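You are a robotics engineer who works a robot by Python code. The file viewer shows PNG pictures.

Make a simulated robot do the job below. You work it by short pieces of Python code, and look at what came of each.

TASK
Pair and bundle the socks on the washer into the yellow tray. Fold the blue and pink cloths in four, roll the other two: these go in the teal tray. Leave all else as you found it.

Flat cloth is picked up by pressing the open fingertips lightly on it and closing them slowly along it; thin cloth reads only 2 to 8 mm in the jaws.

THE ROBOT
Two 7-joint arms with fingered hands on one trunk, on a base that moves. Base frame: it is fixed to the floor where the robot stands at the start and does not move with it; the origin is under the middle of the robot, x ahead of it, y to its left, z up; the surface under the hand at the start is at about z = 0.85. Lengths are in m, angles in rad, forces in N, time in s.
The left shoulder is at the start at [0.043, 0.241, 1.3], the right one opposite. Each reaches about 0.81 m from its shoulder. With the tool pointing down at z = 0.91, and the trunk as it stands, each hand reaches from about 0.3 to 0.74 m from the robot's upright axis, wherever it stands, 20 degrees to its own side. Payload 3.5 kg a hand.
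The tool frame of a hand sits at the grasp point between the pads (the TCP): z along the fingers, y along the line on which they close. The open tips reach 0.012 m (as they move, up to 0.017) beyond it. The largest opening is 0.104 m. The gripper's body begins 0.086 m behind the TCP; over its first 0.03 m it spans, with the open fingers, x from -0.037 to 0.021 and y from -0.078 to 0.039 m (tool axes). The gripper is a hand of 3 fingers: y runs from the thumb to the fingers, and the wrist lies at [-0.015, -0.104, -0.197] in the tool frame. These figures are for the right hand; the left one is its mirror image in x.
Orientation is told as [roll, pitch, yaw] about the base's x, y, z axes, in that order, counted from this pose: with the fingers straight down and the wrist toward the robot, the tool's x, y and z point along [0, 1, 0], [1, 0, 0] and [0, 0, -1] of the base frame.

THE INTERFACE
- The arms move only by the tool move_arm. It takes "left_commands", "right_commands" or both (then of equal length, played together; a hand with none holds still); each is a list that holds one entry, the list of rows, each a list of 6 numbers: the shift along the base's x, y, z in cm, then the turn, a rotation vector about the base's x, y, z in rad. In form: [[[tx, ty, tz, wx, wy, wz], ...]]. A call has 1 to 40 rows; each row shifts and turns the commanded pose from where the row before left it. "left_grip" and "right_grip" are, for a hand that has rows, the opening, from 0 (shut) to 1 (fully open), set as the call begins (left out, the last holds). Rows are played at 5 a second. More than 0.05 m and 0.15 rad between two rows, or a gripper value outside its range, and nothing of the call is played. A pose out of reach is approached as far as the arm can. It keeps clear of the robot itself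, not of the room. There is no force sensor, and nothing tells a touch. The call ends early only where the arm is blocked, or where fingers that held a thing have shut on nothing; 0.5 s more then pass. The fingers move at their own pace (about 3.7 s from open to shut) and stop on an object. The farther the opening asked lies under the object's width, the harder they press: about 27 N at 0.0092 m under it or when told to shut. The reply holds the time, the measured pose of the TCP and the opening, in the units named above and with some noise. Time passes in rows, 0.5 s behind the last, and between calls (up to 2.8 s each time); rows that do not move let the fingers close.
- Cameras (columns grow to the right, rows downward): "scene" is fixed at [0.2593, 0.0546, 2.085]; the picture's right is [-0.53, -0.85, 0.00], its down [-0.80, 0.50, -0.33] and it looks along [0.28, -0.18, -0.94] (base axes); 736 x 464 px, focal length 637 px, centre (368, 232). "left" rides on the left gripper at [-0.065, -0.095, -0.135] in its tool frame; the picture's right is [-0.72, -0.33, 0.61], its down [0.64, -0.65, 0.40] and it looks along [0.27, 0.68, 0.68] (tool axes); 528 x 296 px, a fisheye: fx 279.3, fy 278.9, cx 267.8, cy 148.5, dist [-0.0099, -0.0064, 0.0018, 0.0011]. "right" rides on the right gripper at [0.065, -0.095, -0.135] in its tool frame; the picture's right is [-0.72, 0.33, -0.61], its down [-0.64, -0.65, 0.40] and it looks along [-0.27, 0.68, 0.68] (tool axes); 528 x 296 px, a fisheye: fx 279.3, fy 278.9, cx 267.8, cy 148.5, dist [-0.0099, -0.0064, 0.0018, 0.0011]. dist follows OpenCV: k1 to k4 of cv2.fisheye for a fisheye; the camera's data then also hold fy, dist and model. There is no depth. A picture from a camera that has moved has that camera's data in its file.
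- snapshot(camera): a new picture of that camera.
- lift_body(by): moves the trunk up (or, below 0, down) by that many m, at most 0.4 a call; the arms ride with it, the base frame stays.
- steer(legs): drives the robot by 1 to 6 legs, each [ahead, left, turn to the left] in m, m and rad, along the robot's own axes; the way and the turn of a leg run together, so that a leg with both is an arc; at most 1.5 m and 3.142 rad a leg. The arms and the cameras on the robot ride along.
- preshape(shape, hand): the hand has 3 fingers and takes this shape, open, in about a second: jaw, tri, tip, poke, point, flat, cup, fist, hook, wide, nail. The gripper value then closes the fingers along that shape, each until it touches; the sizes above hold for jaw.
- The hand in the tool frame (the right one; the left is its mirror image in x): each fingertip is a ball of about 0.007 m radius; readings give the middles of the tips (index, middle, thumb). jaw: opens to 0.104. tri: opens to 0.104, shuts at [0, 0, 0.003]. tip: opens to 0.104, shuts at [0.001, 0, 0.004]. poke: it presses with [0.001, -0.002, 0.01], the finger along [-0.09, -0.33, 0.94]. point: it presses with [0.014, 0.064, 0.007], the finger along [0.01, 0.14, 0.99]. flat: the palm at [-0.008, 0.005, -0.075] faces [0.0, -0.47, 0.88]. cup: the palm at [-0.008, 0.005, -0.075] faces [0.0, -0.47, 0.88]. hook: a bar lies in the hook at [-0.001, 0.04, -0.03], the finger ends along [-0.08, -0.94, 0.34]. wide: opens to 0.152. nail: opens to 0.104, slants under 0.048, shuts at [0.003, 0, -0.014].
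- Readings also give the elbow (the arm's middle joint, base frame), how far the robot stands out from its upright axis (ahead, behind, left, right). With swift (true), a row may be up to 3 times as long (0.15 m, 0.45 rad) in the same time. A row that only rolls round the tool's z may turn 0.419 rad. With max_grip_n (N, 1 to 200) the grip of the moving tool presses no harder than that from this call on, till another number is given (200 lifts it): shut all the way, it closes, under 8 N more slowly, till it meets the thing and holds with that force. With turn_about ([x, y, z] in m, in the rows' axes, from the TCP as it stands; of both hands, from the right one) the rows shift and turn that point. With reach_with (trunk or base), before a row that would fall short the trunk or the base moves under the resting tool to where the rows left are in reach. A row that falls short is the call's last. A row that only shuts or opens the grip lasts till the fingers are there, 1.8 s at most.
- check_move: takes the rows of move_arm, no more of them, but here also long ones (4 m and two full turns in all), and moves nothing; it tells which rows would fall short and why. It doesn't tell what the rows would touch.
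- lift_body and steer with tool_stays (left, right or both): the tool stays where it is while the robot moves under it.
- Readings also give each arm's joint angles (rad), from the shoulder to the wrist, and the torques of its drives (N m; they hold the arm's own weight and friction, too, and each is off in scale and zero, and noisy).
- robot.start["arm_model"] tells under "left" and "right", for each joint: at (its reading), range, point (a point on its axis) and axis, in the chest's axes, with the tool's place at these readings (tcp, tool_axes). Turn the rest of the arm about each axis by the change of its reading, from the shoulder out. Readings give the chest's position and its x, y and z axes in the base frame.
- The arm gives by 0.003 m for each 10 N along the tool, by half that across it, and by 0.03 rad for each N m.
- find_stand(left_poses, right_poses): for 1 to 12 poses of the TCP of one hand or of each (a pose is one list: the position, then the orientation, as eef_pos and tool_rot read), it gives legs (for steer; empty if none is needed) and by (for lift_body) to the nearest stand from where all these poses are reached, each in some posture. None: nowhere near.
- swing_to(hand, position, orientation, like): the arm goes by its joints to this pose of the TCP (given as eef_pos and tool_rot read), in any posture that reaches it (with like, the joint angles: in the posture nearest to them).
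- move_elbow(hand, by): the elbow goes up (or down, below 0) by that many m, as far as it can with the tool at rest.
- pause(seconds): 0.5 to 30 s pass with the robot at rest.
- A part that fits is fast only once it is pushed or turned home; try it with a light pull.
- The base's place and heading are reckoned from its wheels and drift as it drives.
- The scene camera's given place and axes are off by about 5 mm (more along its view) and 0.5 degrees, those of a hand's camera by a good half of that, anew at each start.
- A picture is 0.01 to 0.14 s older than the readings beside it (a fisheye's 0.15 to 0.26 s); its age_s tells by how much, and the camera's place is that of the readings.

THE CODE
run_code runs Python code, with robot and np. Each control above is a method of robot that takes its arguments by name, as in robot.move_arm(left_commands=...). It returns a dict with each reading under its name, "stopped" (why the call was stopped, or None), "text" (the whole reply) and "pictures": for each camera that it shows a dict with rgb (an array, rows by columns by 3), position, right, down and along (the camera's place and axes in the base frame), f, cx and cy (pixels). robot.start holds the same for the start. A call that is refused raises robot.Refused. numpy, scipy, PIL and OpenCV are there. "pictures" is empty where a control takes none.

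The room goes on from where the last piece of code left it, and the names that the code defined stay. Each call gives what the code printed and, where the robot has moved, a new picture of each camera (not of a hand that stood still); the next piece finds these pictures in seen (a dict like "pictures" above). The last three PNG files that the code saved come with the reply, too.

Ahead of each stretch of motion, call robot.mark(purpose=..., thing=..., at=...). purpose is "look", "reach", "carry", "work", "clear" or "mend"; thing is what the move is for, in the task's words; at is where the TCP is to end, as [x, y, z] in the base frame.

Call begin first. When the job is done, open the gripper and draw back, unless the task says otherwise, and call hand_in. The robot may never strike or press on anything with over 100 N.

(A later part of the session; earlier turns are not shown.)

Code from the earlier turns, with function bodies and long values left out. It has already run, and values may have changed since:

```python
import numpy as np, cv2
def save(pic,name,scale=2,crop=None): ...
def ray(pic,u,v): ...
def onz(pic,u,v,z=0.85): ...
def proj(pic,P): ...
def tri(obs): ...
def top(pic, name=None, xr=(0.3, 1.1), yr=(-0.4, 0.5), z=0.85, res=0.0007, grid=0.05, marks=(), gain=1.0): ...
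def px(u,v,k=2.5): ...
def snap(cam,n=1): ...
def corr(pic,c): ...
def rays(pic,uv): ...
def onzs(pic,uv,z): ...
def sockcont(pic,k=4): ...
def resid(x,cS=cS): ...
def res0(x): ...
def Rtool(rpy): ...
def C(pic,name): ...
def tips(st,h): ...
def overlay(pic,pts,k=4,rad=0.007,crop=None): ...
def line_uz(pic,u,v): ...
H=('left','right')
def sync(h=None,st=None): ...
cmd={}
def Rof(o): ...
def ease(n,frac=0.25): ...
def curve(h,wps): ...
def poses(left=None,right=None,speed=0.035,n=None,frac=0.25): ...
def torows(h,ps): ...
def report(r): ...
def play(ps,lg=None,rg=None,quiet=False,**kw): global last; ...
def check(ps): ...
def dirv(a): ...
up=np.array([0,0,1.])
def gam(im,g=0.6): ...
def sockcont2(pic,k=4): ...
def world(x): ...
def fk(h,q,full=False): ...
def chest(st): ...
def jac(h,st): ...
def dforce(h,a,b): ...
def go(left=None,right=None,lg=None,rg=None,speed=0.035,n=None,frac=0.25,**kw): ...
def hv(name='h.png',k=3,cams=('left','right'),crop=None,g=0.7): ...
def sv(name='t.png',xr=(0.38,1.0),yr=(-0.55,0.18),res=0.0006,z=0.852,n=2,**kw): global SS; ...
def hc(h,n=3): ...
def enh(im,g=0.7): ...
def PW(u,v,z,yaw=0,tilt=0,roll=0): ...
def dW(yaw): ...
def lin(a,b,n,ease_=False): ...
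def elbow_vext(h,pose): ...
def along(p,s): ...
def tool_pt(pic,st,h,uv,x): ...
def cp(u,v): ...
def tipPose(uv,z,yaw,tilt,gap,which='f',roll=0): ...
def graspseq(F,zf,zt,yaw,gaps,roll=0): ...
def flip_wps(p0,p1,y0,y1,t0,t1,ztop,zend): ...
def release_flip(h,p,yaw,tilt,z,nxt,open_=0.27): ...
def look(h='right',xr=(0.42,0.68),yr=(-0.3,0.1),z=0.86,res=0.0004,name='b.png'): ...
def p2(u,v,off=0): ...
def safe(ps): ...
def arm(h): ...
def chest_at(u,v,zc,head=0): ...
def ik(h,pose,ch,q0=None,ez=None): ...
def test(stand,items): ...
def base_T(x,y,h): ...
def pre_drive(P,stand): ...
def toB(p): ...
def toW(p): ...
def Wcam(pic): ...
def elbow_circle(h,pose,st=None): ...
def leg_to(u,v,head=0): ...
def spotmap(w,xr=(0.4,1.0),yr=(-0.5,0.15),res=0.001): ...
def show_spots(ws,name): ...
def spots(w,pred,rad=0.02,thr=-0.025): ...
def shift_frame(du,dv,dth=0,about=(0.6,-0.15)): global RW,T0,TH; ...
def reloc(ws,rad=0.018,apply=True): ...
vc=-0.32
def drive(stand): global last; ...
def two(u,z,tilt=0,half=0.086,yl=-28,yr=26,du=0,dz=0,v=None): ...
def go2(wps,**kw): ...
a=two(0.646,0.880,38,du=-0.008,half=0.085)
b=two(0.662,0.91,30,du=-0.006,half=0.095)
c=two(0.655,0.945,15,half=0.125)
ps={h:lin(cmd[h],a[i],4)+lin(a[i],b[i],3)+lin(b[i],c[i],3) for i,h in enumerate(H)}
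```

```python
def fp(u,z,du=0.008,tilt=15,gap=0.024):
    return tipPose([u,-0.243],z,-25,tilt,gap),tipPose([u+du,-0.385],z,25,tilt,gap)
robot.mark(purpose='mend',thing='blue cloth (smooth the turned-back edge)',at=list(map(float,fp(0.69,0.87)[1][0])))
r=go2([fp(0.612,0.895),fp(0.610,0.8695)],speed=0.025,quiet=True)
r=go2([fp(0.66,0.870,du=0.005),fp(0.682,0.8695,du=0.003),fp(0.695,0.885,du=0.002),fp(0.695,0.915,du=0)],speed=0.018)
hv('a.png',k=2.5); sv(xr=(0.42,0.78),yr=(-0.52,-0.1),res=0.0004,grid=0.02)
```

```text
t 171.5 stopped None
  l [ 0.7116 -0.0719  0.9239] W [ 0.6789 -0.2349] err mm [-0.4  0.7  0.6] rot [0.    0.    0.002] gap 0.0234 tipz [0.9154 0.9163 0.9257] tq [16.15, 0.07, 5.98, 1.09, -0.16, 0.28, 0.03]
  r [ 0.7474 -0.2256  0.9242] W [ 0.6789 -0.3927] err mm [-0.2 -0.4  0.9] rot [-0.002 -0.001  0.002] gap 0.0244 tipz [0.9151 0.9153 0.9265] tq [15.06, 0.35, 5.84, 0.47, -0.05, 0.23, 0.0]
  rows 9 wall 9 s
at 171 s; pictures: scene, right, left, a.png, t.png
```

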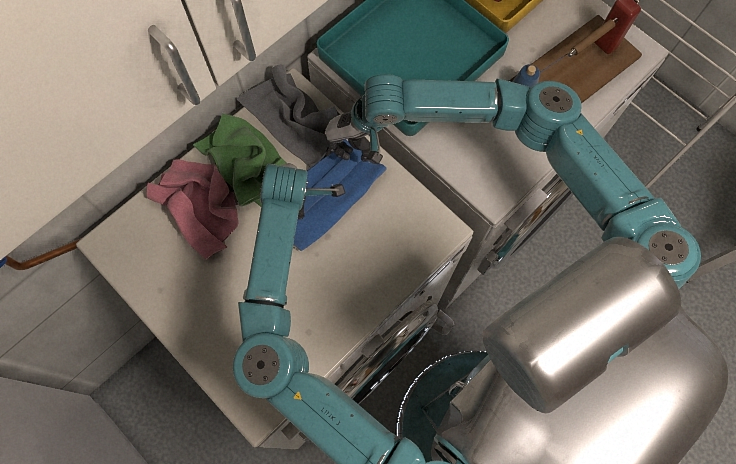

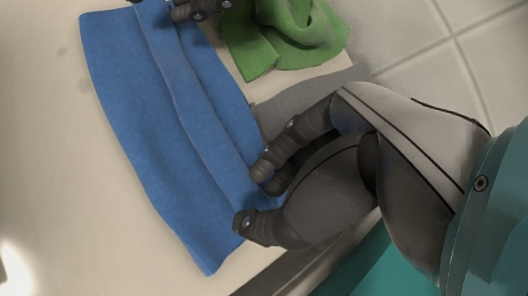

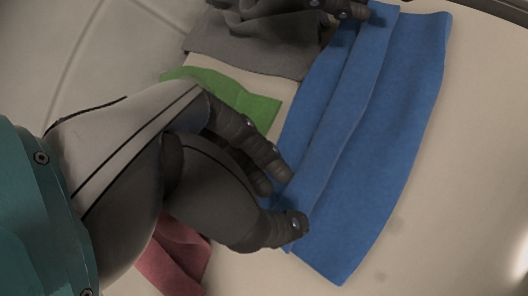

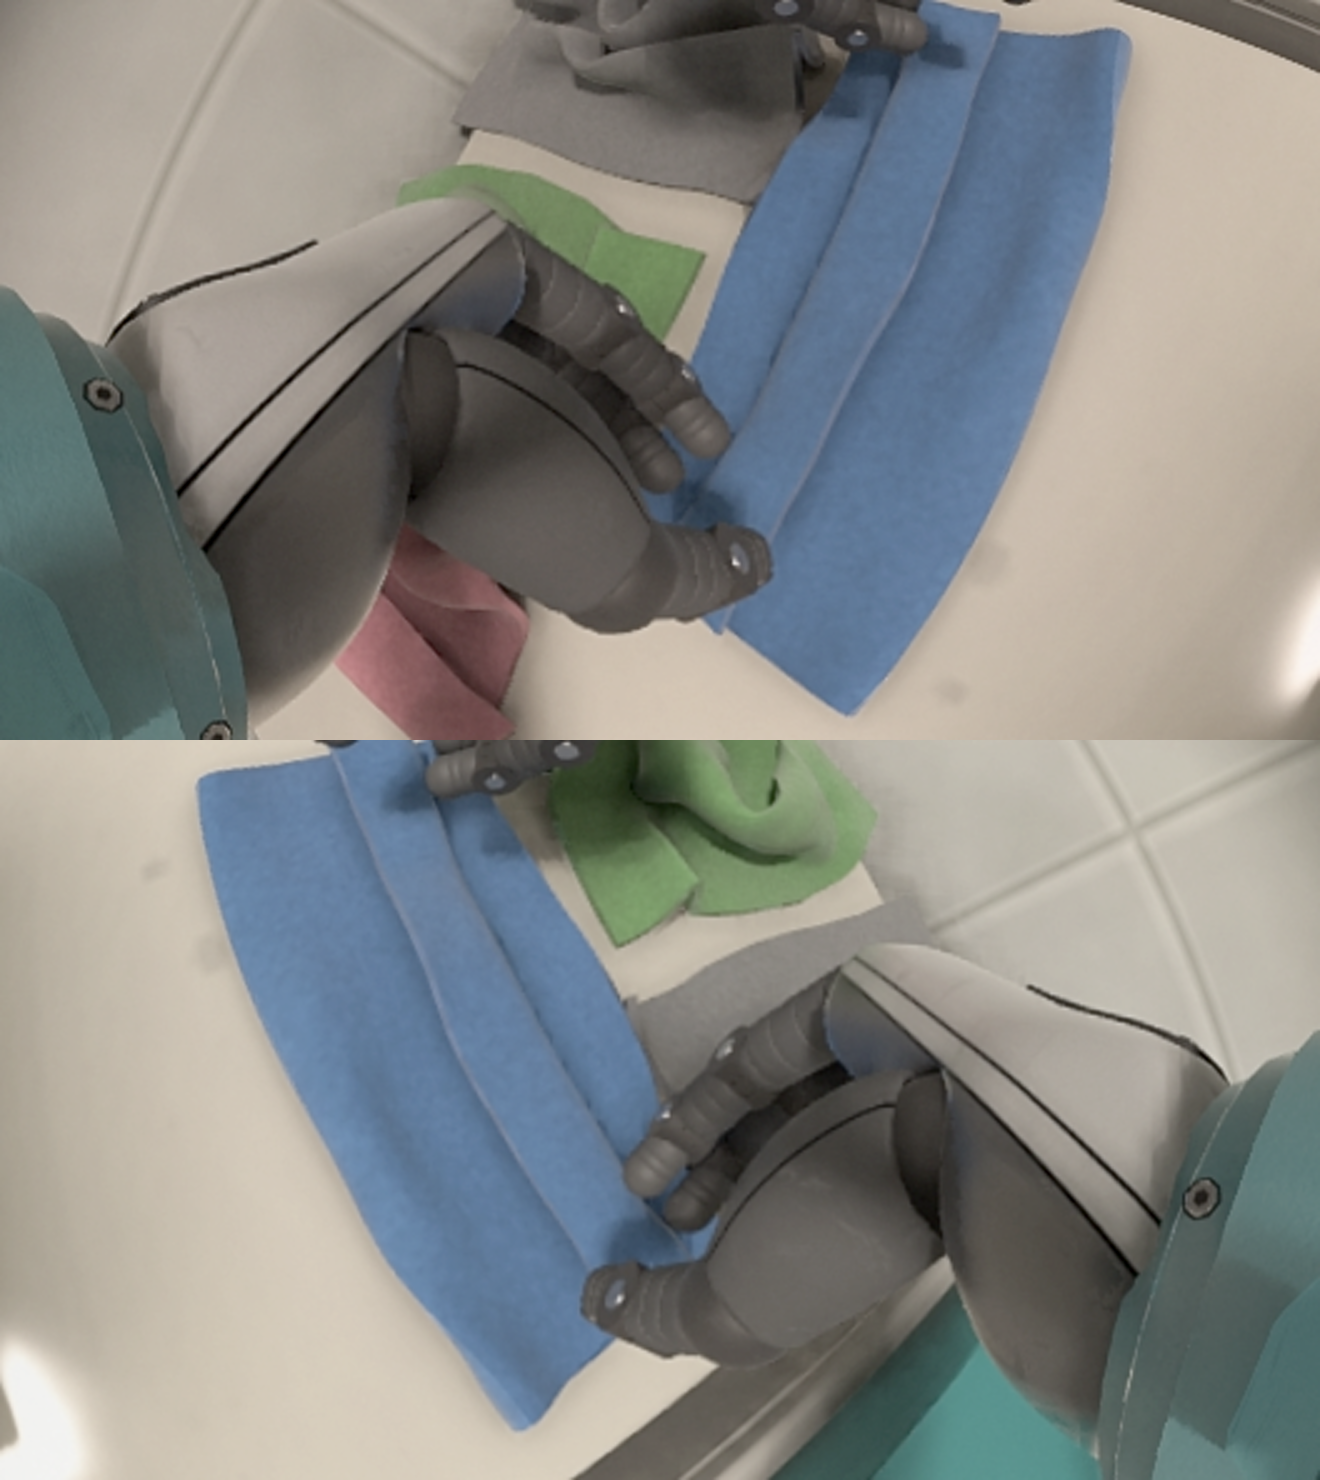

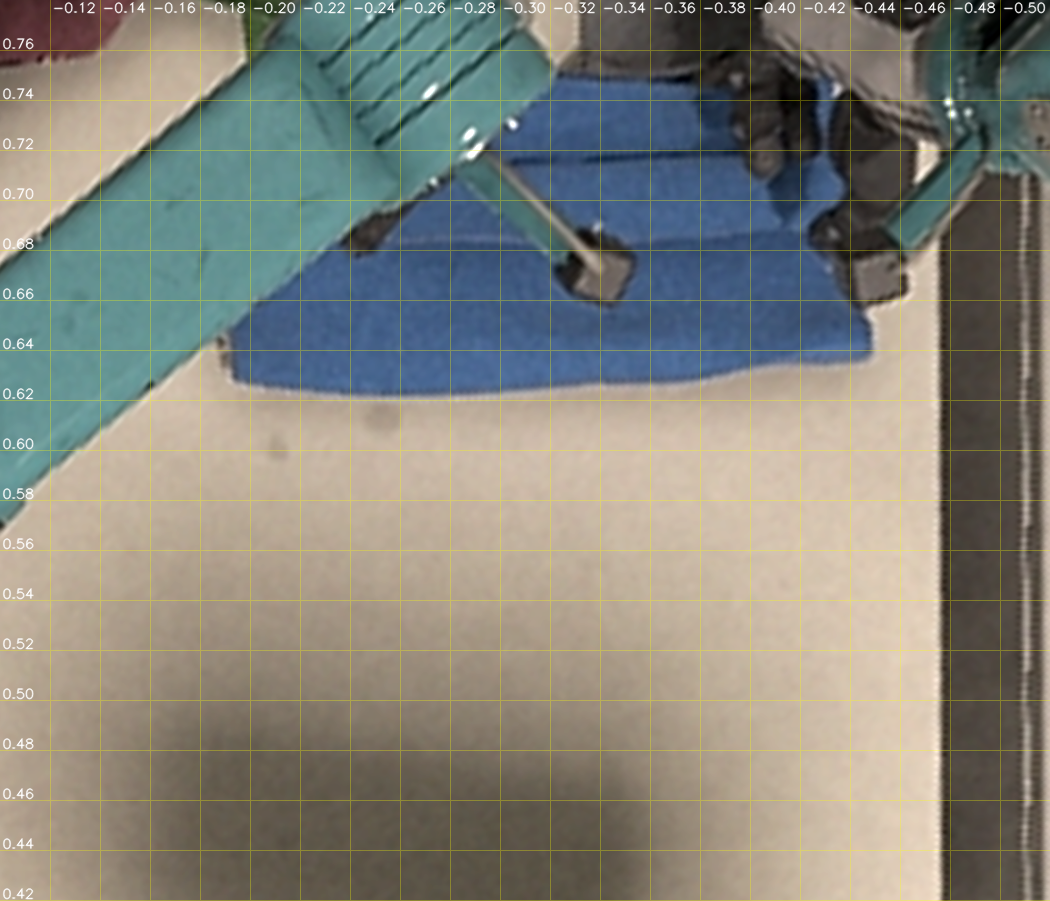

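```python
def spanPose(tuv,zt,zf,yaw,gap):
    t_=-np.degrees(np.arcsin((zf-zt)/(gap+0.014))); return tipPose(tuv,zt,yaw,t_,gap,'t')
def sp(back,gap,dz=0):
    return spanPose([0.643-back,-0.225],0.8635+dz,0.866+dz,-12,gap),spanPose([0.651-back,-0.403],0.8635+dz,0.866+dz,12,gap)
r=go2([sp(0,0.012,0.025),sp(0,0.012)],lg=0.115,rg=0.115,speed=0.02)
hv('a.png',k=4,crop=(150,60,400,296))
n=15
seq=[sp(0.078*(i+1)/n,0.012+0.085*(i+1)/n) for i in range(n)]
r=play(safe({'left':[s_[0] for s_ in seq],'right':[s_[1] for s_ in seq]}),lg=0.93,rg=0.93)
hv('b.png',k=2.5); sv(xr=(0.42,0.78),yr=(-0.52,-0.1),res=0.0004,grid=0.02)
```

```text
t 173.7 stopped None
  l [ 0.687  -0.0695  0.8687] W [ 0.6555 -0.227 ] err mm [0.  0.7 0.5] rot [-0.     0.    -0.001] gap 0.0127 tipz [0.8658 0.8662 0.8648] tq [13.32, -0.25, 6.21, 1.55, -0.31, 0.18, 0.01]
  r [ 0.7339 -0.237   0.8698] W [ 0.6632 -0.4007] err mm [-0.1 -0.4  1.6] rot [ 0.001 -0.002  0.005] gap 0.0104 tipz [0.8669 0.8672 0.8664] tq [11.12, 0.38, 5.37, 0.78, -0.33, 0.17, 0.02]
  rows 9 wall 5 s
t 177.2 stopped None
  l [ 0.6535 -0.0859  0.869 ] W [ 0.6191 -0.2354] err mm [-0.3  1.1  0.8] rot [-0.005 -0.004 -0.002] gap 0.0959 tipz [0.866  0.8666 0.865 ] tq [12.83, 0.13, 6.6, 1.95, -0.55, 0.2, 0.06]
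  r [ 0.696  -0.2366  0.8686] W [ 0.6264 -0.3918] err mm [-0.7 -0.5  0.4] rot [ 0.    -0.    -0.002] gap 0.0979 tipz [0.8665 0.8662 0.8655] tq [11.69, 1.03, 5.75, 0.96, -0.28, 0.17, -0.01]
  rows 15 wall 13 s
at 177 s; pictures: scene, right, left, a.png, b.png, t.png
```

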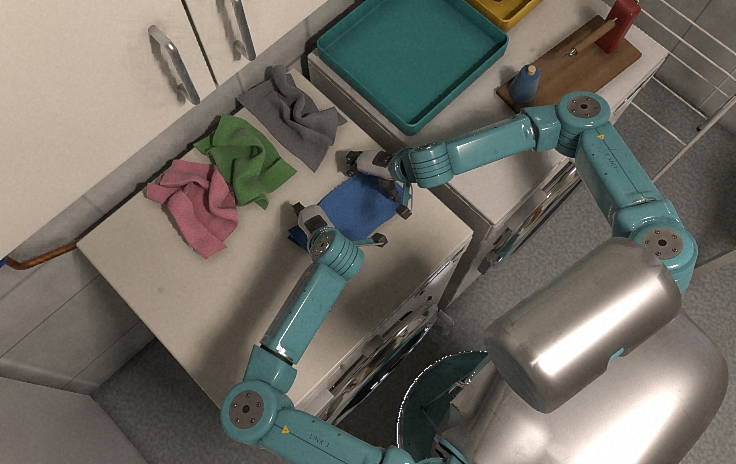

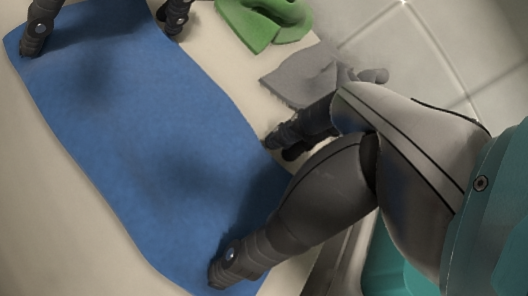

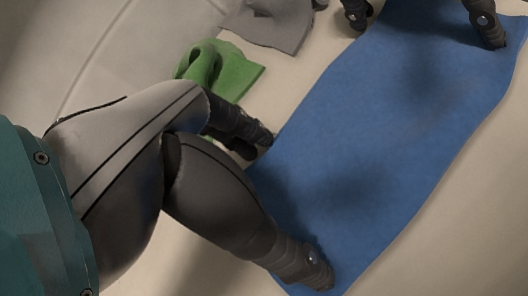

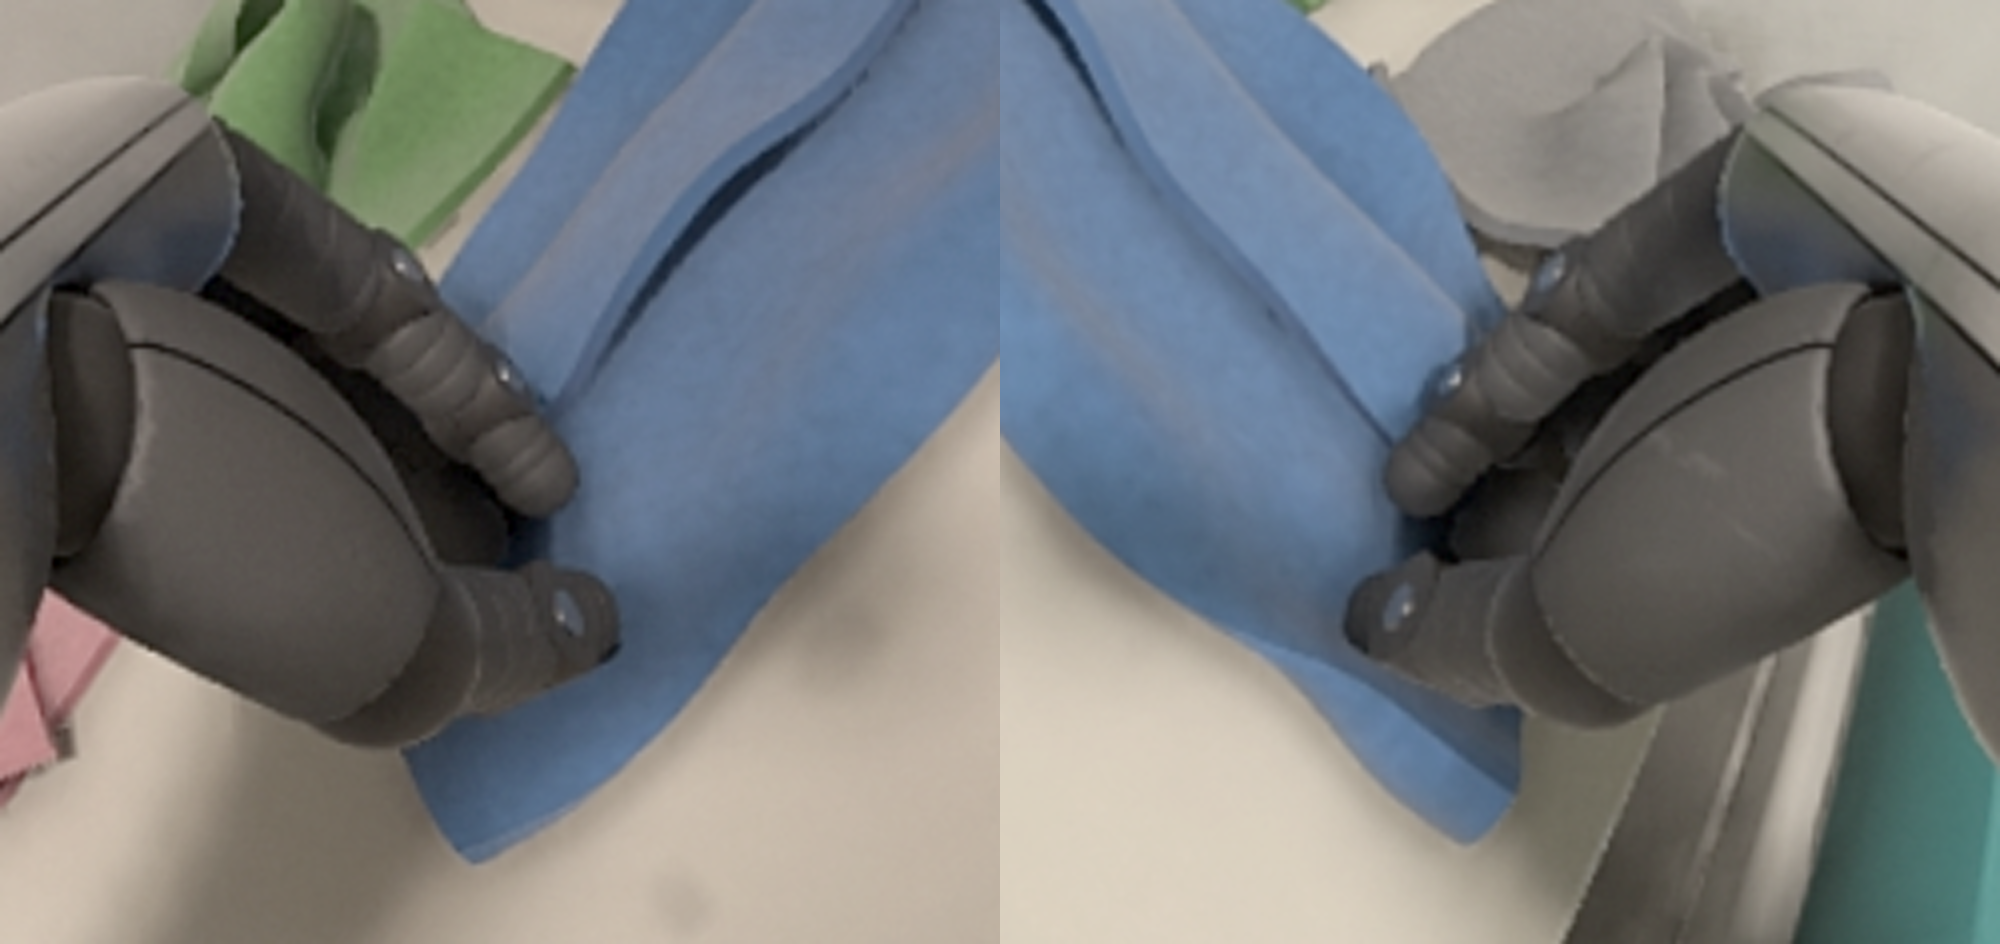

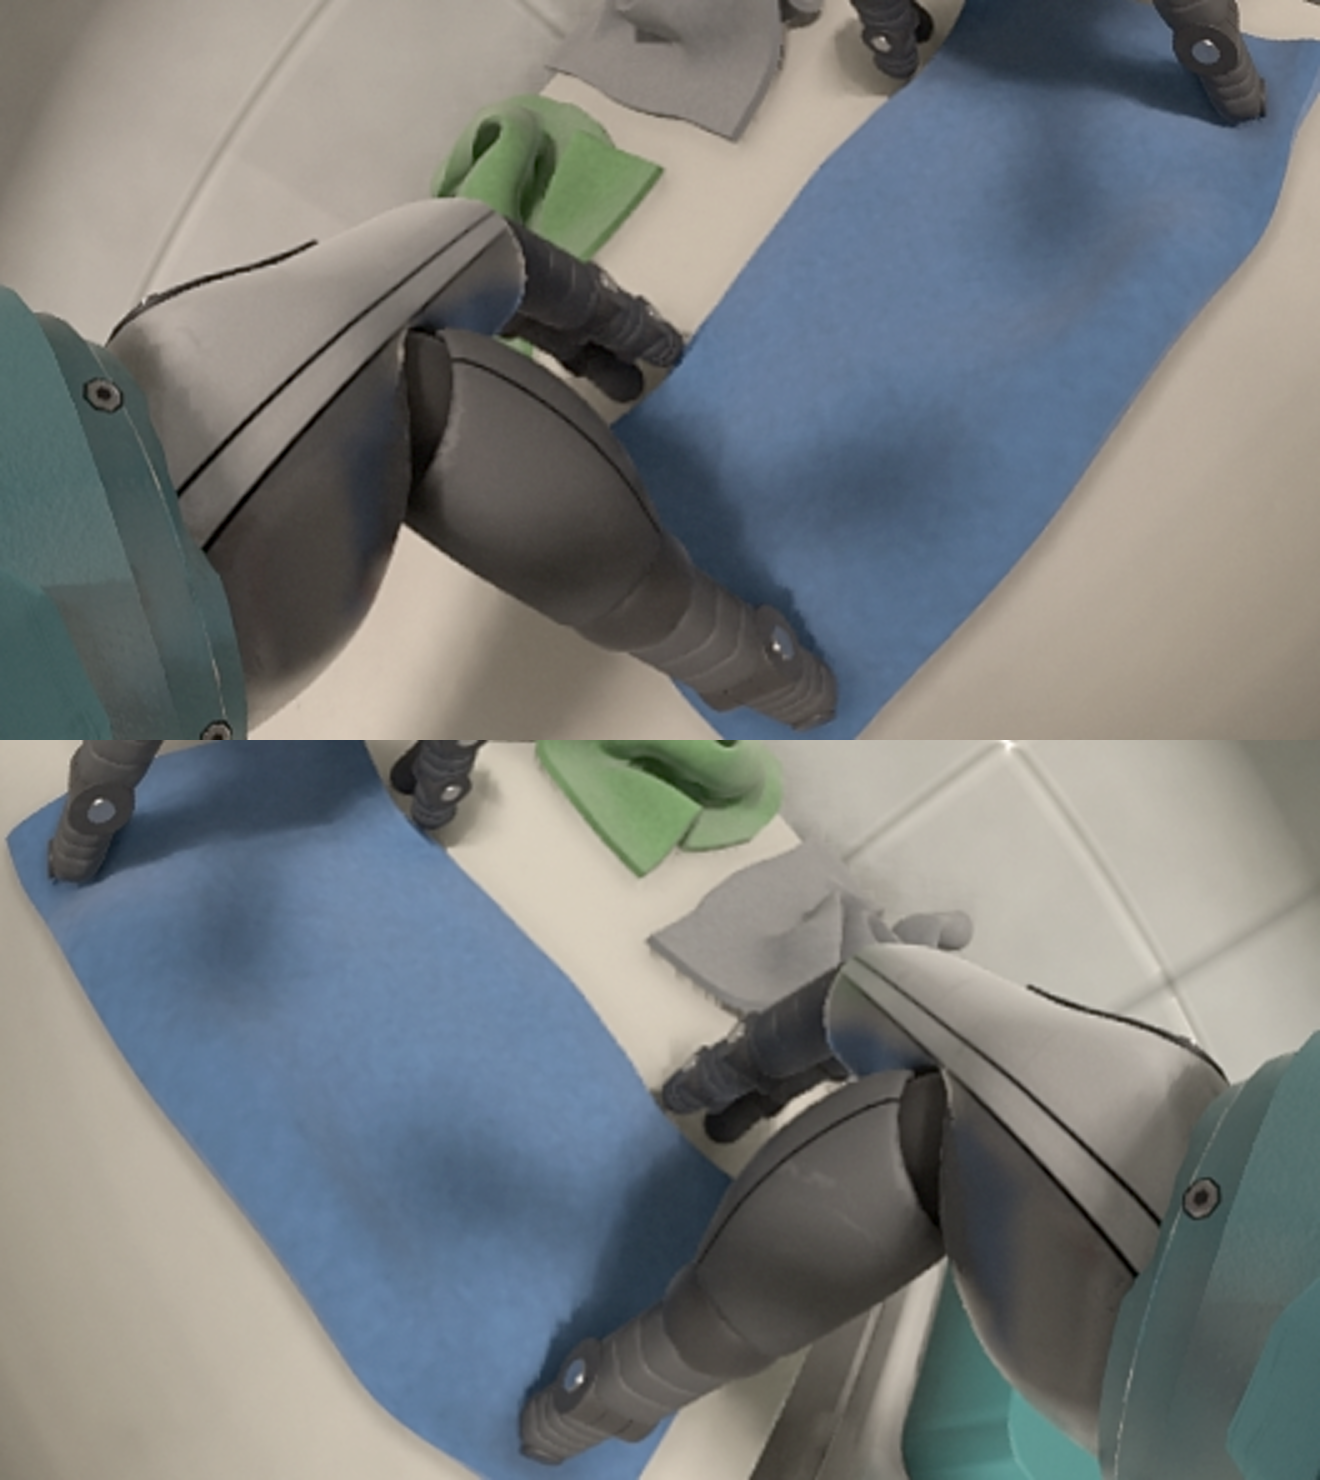

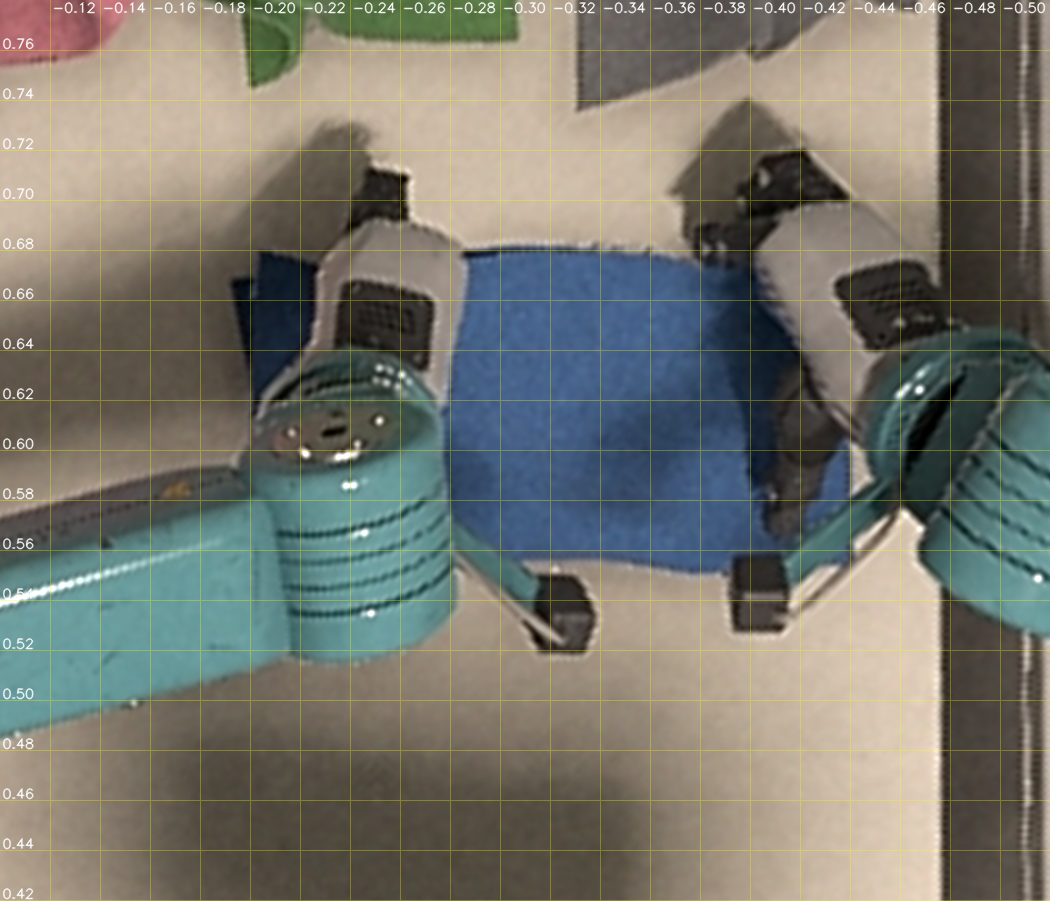

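```python
robot.mark(purpose='work',thing='blue cloth (draw nearer)')
r=go2([sp(0.105,0.097)],n=4,quiet=True)
robot.mark(purpose='reach',thing='blue cloth (short edge, second fold)',at=list(map(float,PW(0.59,-0.43,0.865)[0])))
a=sp(0.105,0.097,0.03)
r=go([a[0],PW(0.61,-0.12,0.96,-20),PW(0.64,-0.02,0.99,-25)],[a[1],PW(0.595,-0.42,0.925,45),PW(0.59,-0.435,0.915,88,-4)],lg=0.4,rg=0.38,speed=0.04)
look(xr=(0.48,0.72),yr=(-0.5,-0.15),z=0.857,res=0.0003); sv(xr=(0.42,0.78),yr=(-0.52,-0.1),res=0.0004,grid=0.02,z=0.857)
```

```text
t 181.4 stopped None
  l [0.6251 0.1297 0.9904] W [ 0.6404 -0.0189] err mm [0.1 1.1 0.4] rot [-0.005 -0.001  0.002] gap 0.0423 tipz [0.9869 0.9867 0.9873] tq [11.99, 0.71, 7.24, 0.1, -0.13, 0.52, 0.04]
  r [ 0.6699 -0.287   0.9158] W [ 0.5895 -0.4349] err mm [-0.5 -0.   0.8] rot [-0.001 -0.002  0.003] gap 0.0385 tipz [0.9135 0.9143 0.9114] tq [12.88, 1.51, 5.93, 0.79, 0.45, 0.25, 0.07]
  rows 13 wall 4 s
at 181 s; pictures: scene, right, left, b.png, t.png
```

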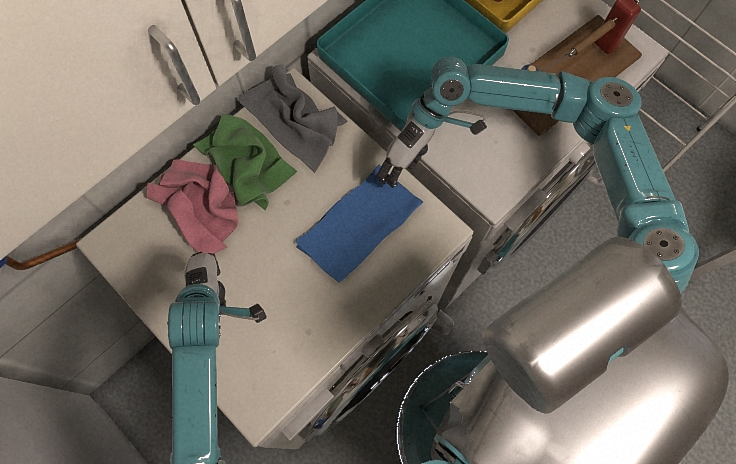

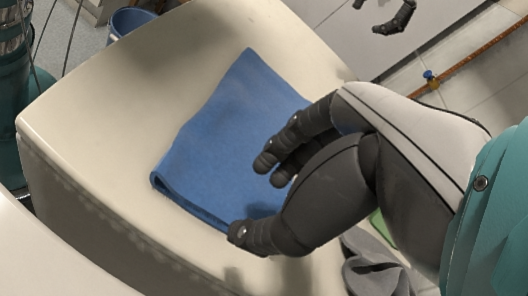

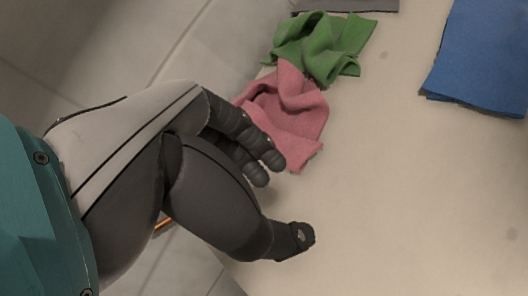

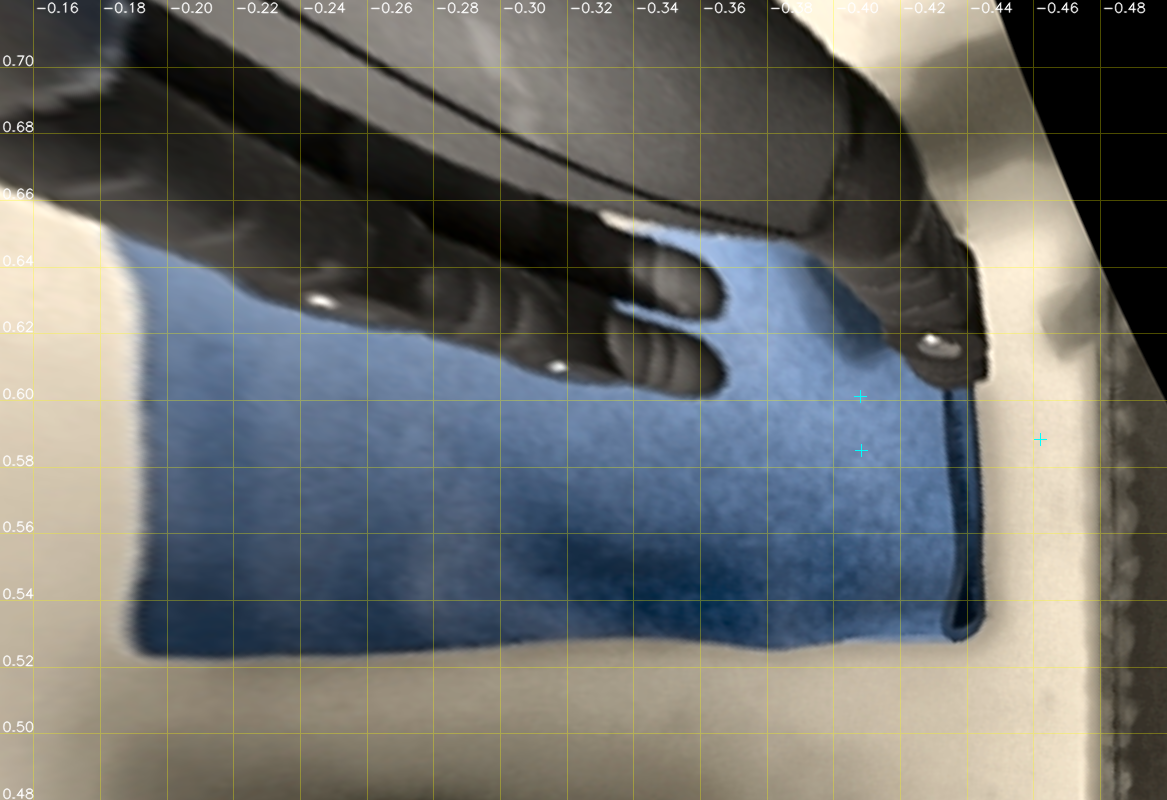

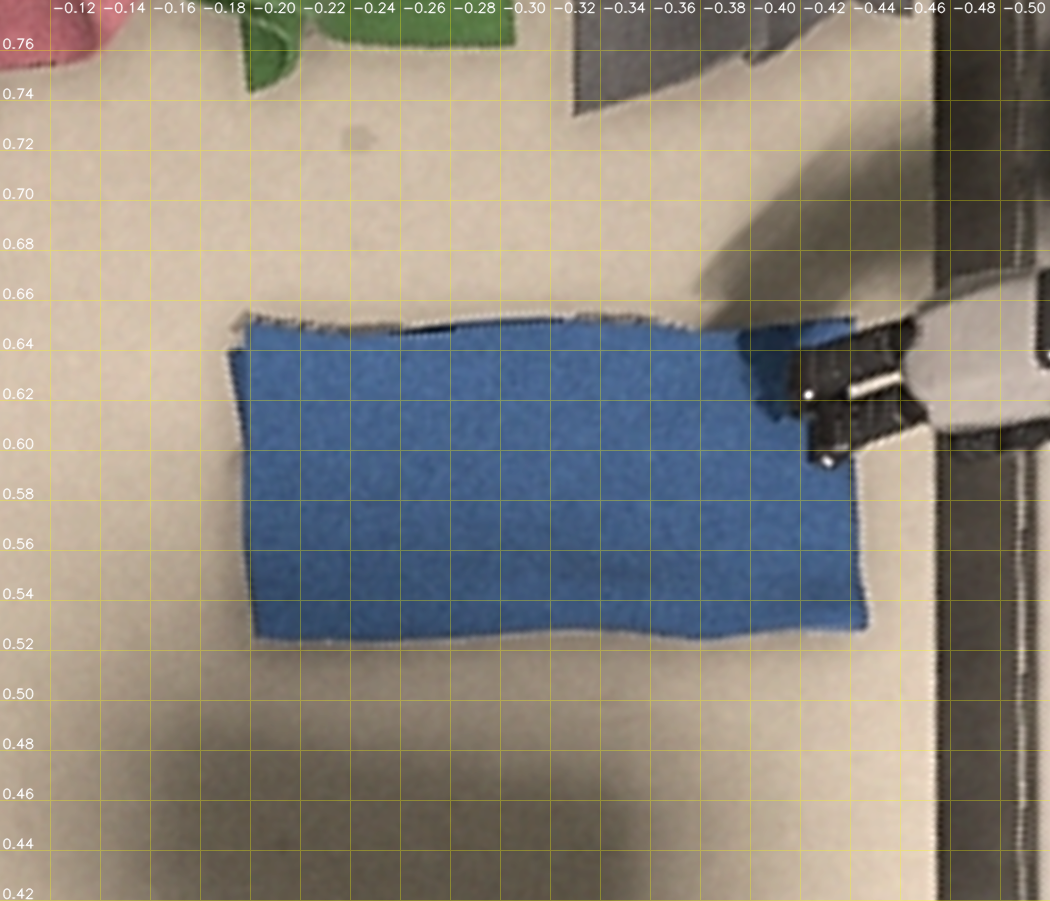

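```python
F=np.array([0.592,-0.400])
Pa=graspseq(F,0.8643,0.858,90,[0.039])[0]
robot.mark(purpose='work',thing='blue cloth (second fold)',at=list(map(float,PW(0.592,-0.228,0.885)[0])))
r=go(None,[(Pa[0]+0.015*up,Pa[1]),Pa],speed=0.018)
ps=[tipPose(F,z_,90,t_,g_) for z_,t_,g_ in zip([0.8643]*5+[0.8648,0.8652],[-7.5,-8.5,-10,-12,-14,-14,-14],[0.034,0.028,0.022,0.017,0.012,0.009,0.008])]
r=play({'right':ps},rg=0,max_grip_n=15); print(r['right_fingertips'])
hv('a.png',k=4,cams=('right',),crop=(100,60,400,296))
```

```text
t 182.6 stopped None
  l [0.6251 0.1291 0.9904] W [ 0.6402 -0.0195] err mm [0.1 0.5 0.4] rot [-0.005 -0.001 -0.   ] gap 0.0423 tipz [0.9869 0.9867 0.9873] tq [12.29, 1.37, 6.94, 0.41, -0.17, 0.53, 0.06]
  r [ 0.67   -0.279   0.8654] W [ 0.5914 -0.4272] err mm [-0.5 -0.6  0.8] rot [-0.002 -0.002  0.003] gap 0.0386 tipz [0.8644 0.8652 0.8596] tq [11.43, 1.81, 5.57, 1.17, 0.35, 0.24, 0.07]
  rows 4 wall 1 s
t 184.4 stopped None
  l [0.6248 0.1294 0.9904] W [ 0.64   -0.0192] err mm [-0.2  0.8  0.4] rot [-0.005 -0.001  0.002] gap 0.0423 tipz [0.9869 0.9867 0.9873] tq [12.07, 1.13, 7.02, 0.59, -0.14, 0.52, 0.05]
  r [ 0.6659 -0.2636  0.8683] W [ 0.5909 -0.4112] err mm [-1.1  0.   2.4] rot [0.001 0.002 0.002] gap 0.0048 tipz [0.8667 0.8644 0.8602] tq [10.44, 2.42, 4.69, 0.67, 0.1, 0.02, -0.05]
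  rows 7 wall 6 s
[[0.0056, 0.0091, 0.0039], [-0.0113, 0.0056, 0.0054], [-0.0006, -0.0195, 0.0035]]
at 184 s; pictures: scene, right, a.png
```

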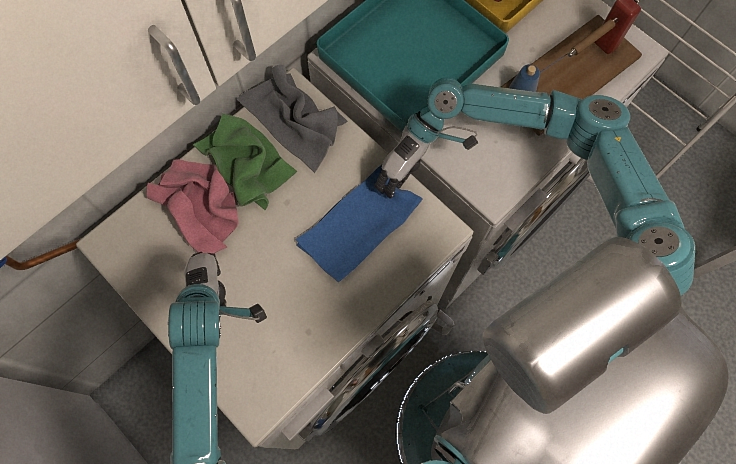

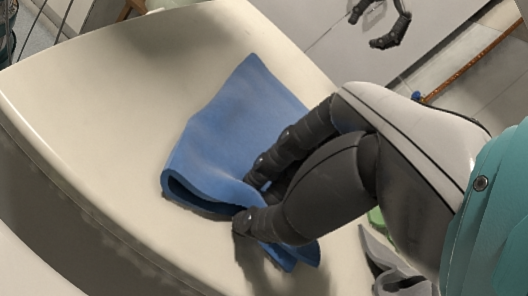

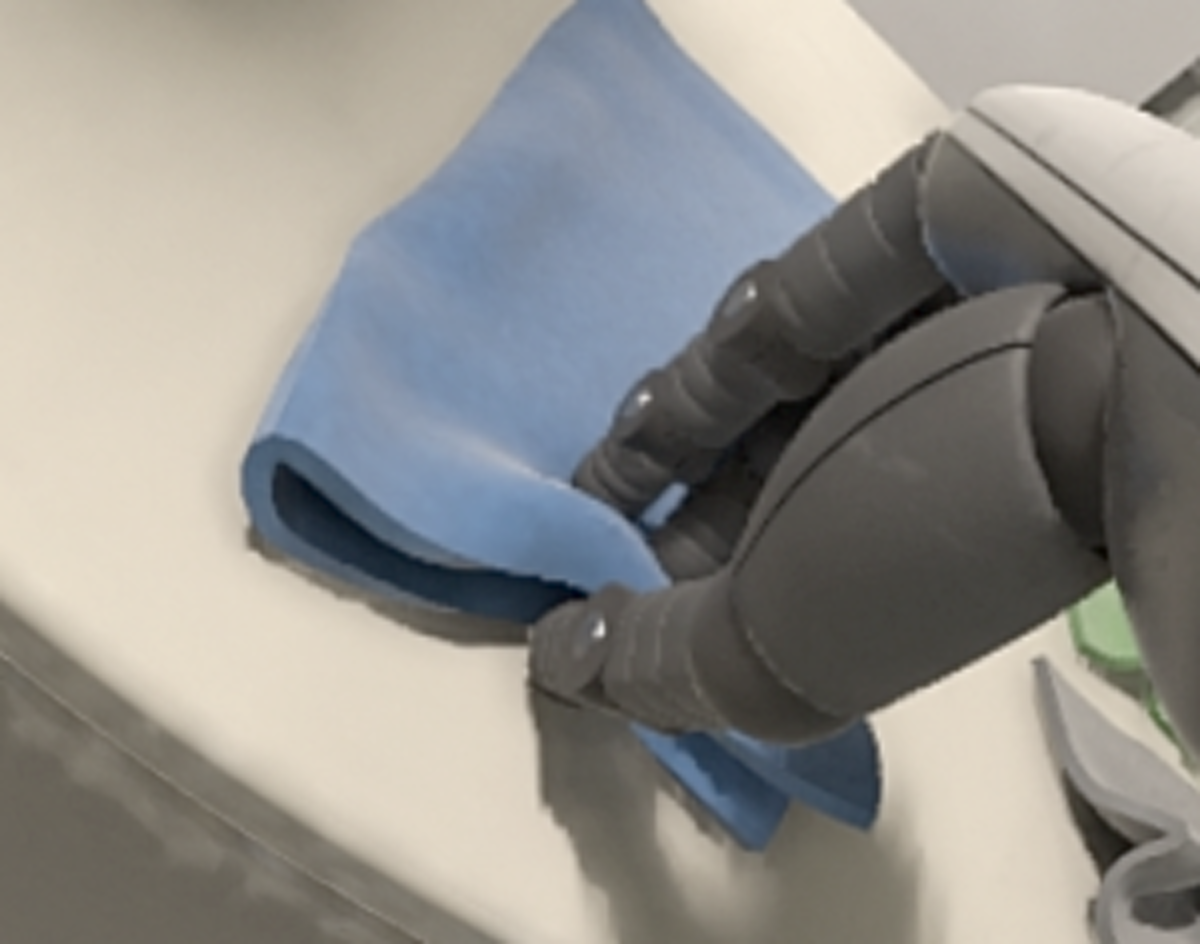

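```python
r=go(None,[PW(0.592,-0.405,0.895,90,-6),PW(0.592,-0.365,0.935,90,6),PW(0.592,-0.30,0.942,90,18),PW(0.592,-0.245,0.912,90,28)],speed=0.028)
hv('a.png',k=3,cams=('right','left')); sv(xr=(0.42,0.78),yr=(-0.52,-0.1),res=0.0004,grid=0.02,z=0.857)
```

```text
t 187.2 stopped None
  l [0.6251 0.1292 0.9903] W [ 0.6403 -0.0194] err mm [0.1 0.6 0.3] rot [-0.005 -0.001 -0.   ] gap 0.0423 tipz [0.9868 0.9866 0.9872] tq [11.23, 1.2, 7.32, 0.16, -0.11, 0.5, 0.03]
  r [ 0.6286 -0.1024  0.9132] W [ 0.5911 -0.2458] err mm [-0.7 -0.9  1.2] rot [-0.003 -0.001 -0.002] gap 0.0 tipz [0.909  0.9103 0.9167] tq [14.45, 0.18, 5.15, -0.05, 0.09, 0.08, 0.01]
  rows 11 wall 9 s
at 188 s; pictures: scene, right, a.png, t.png
```

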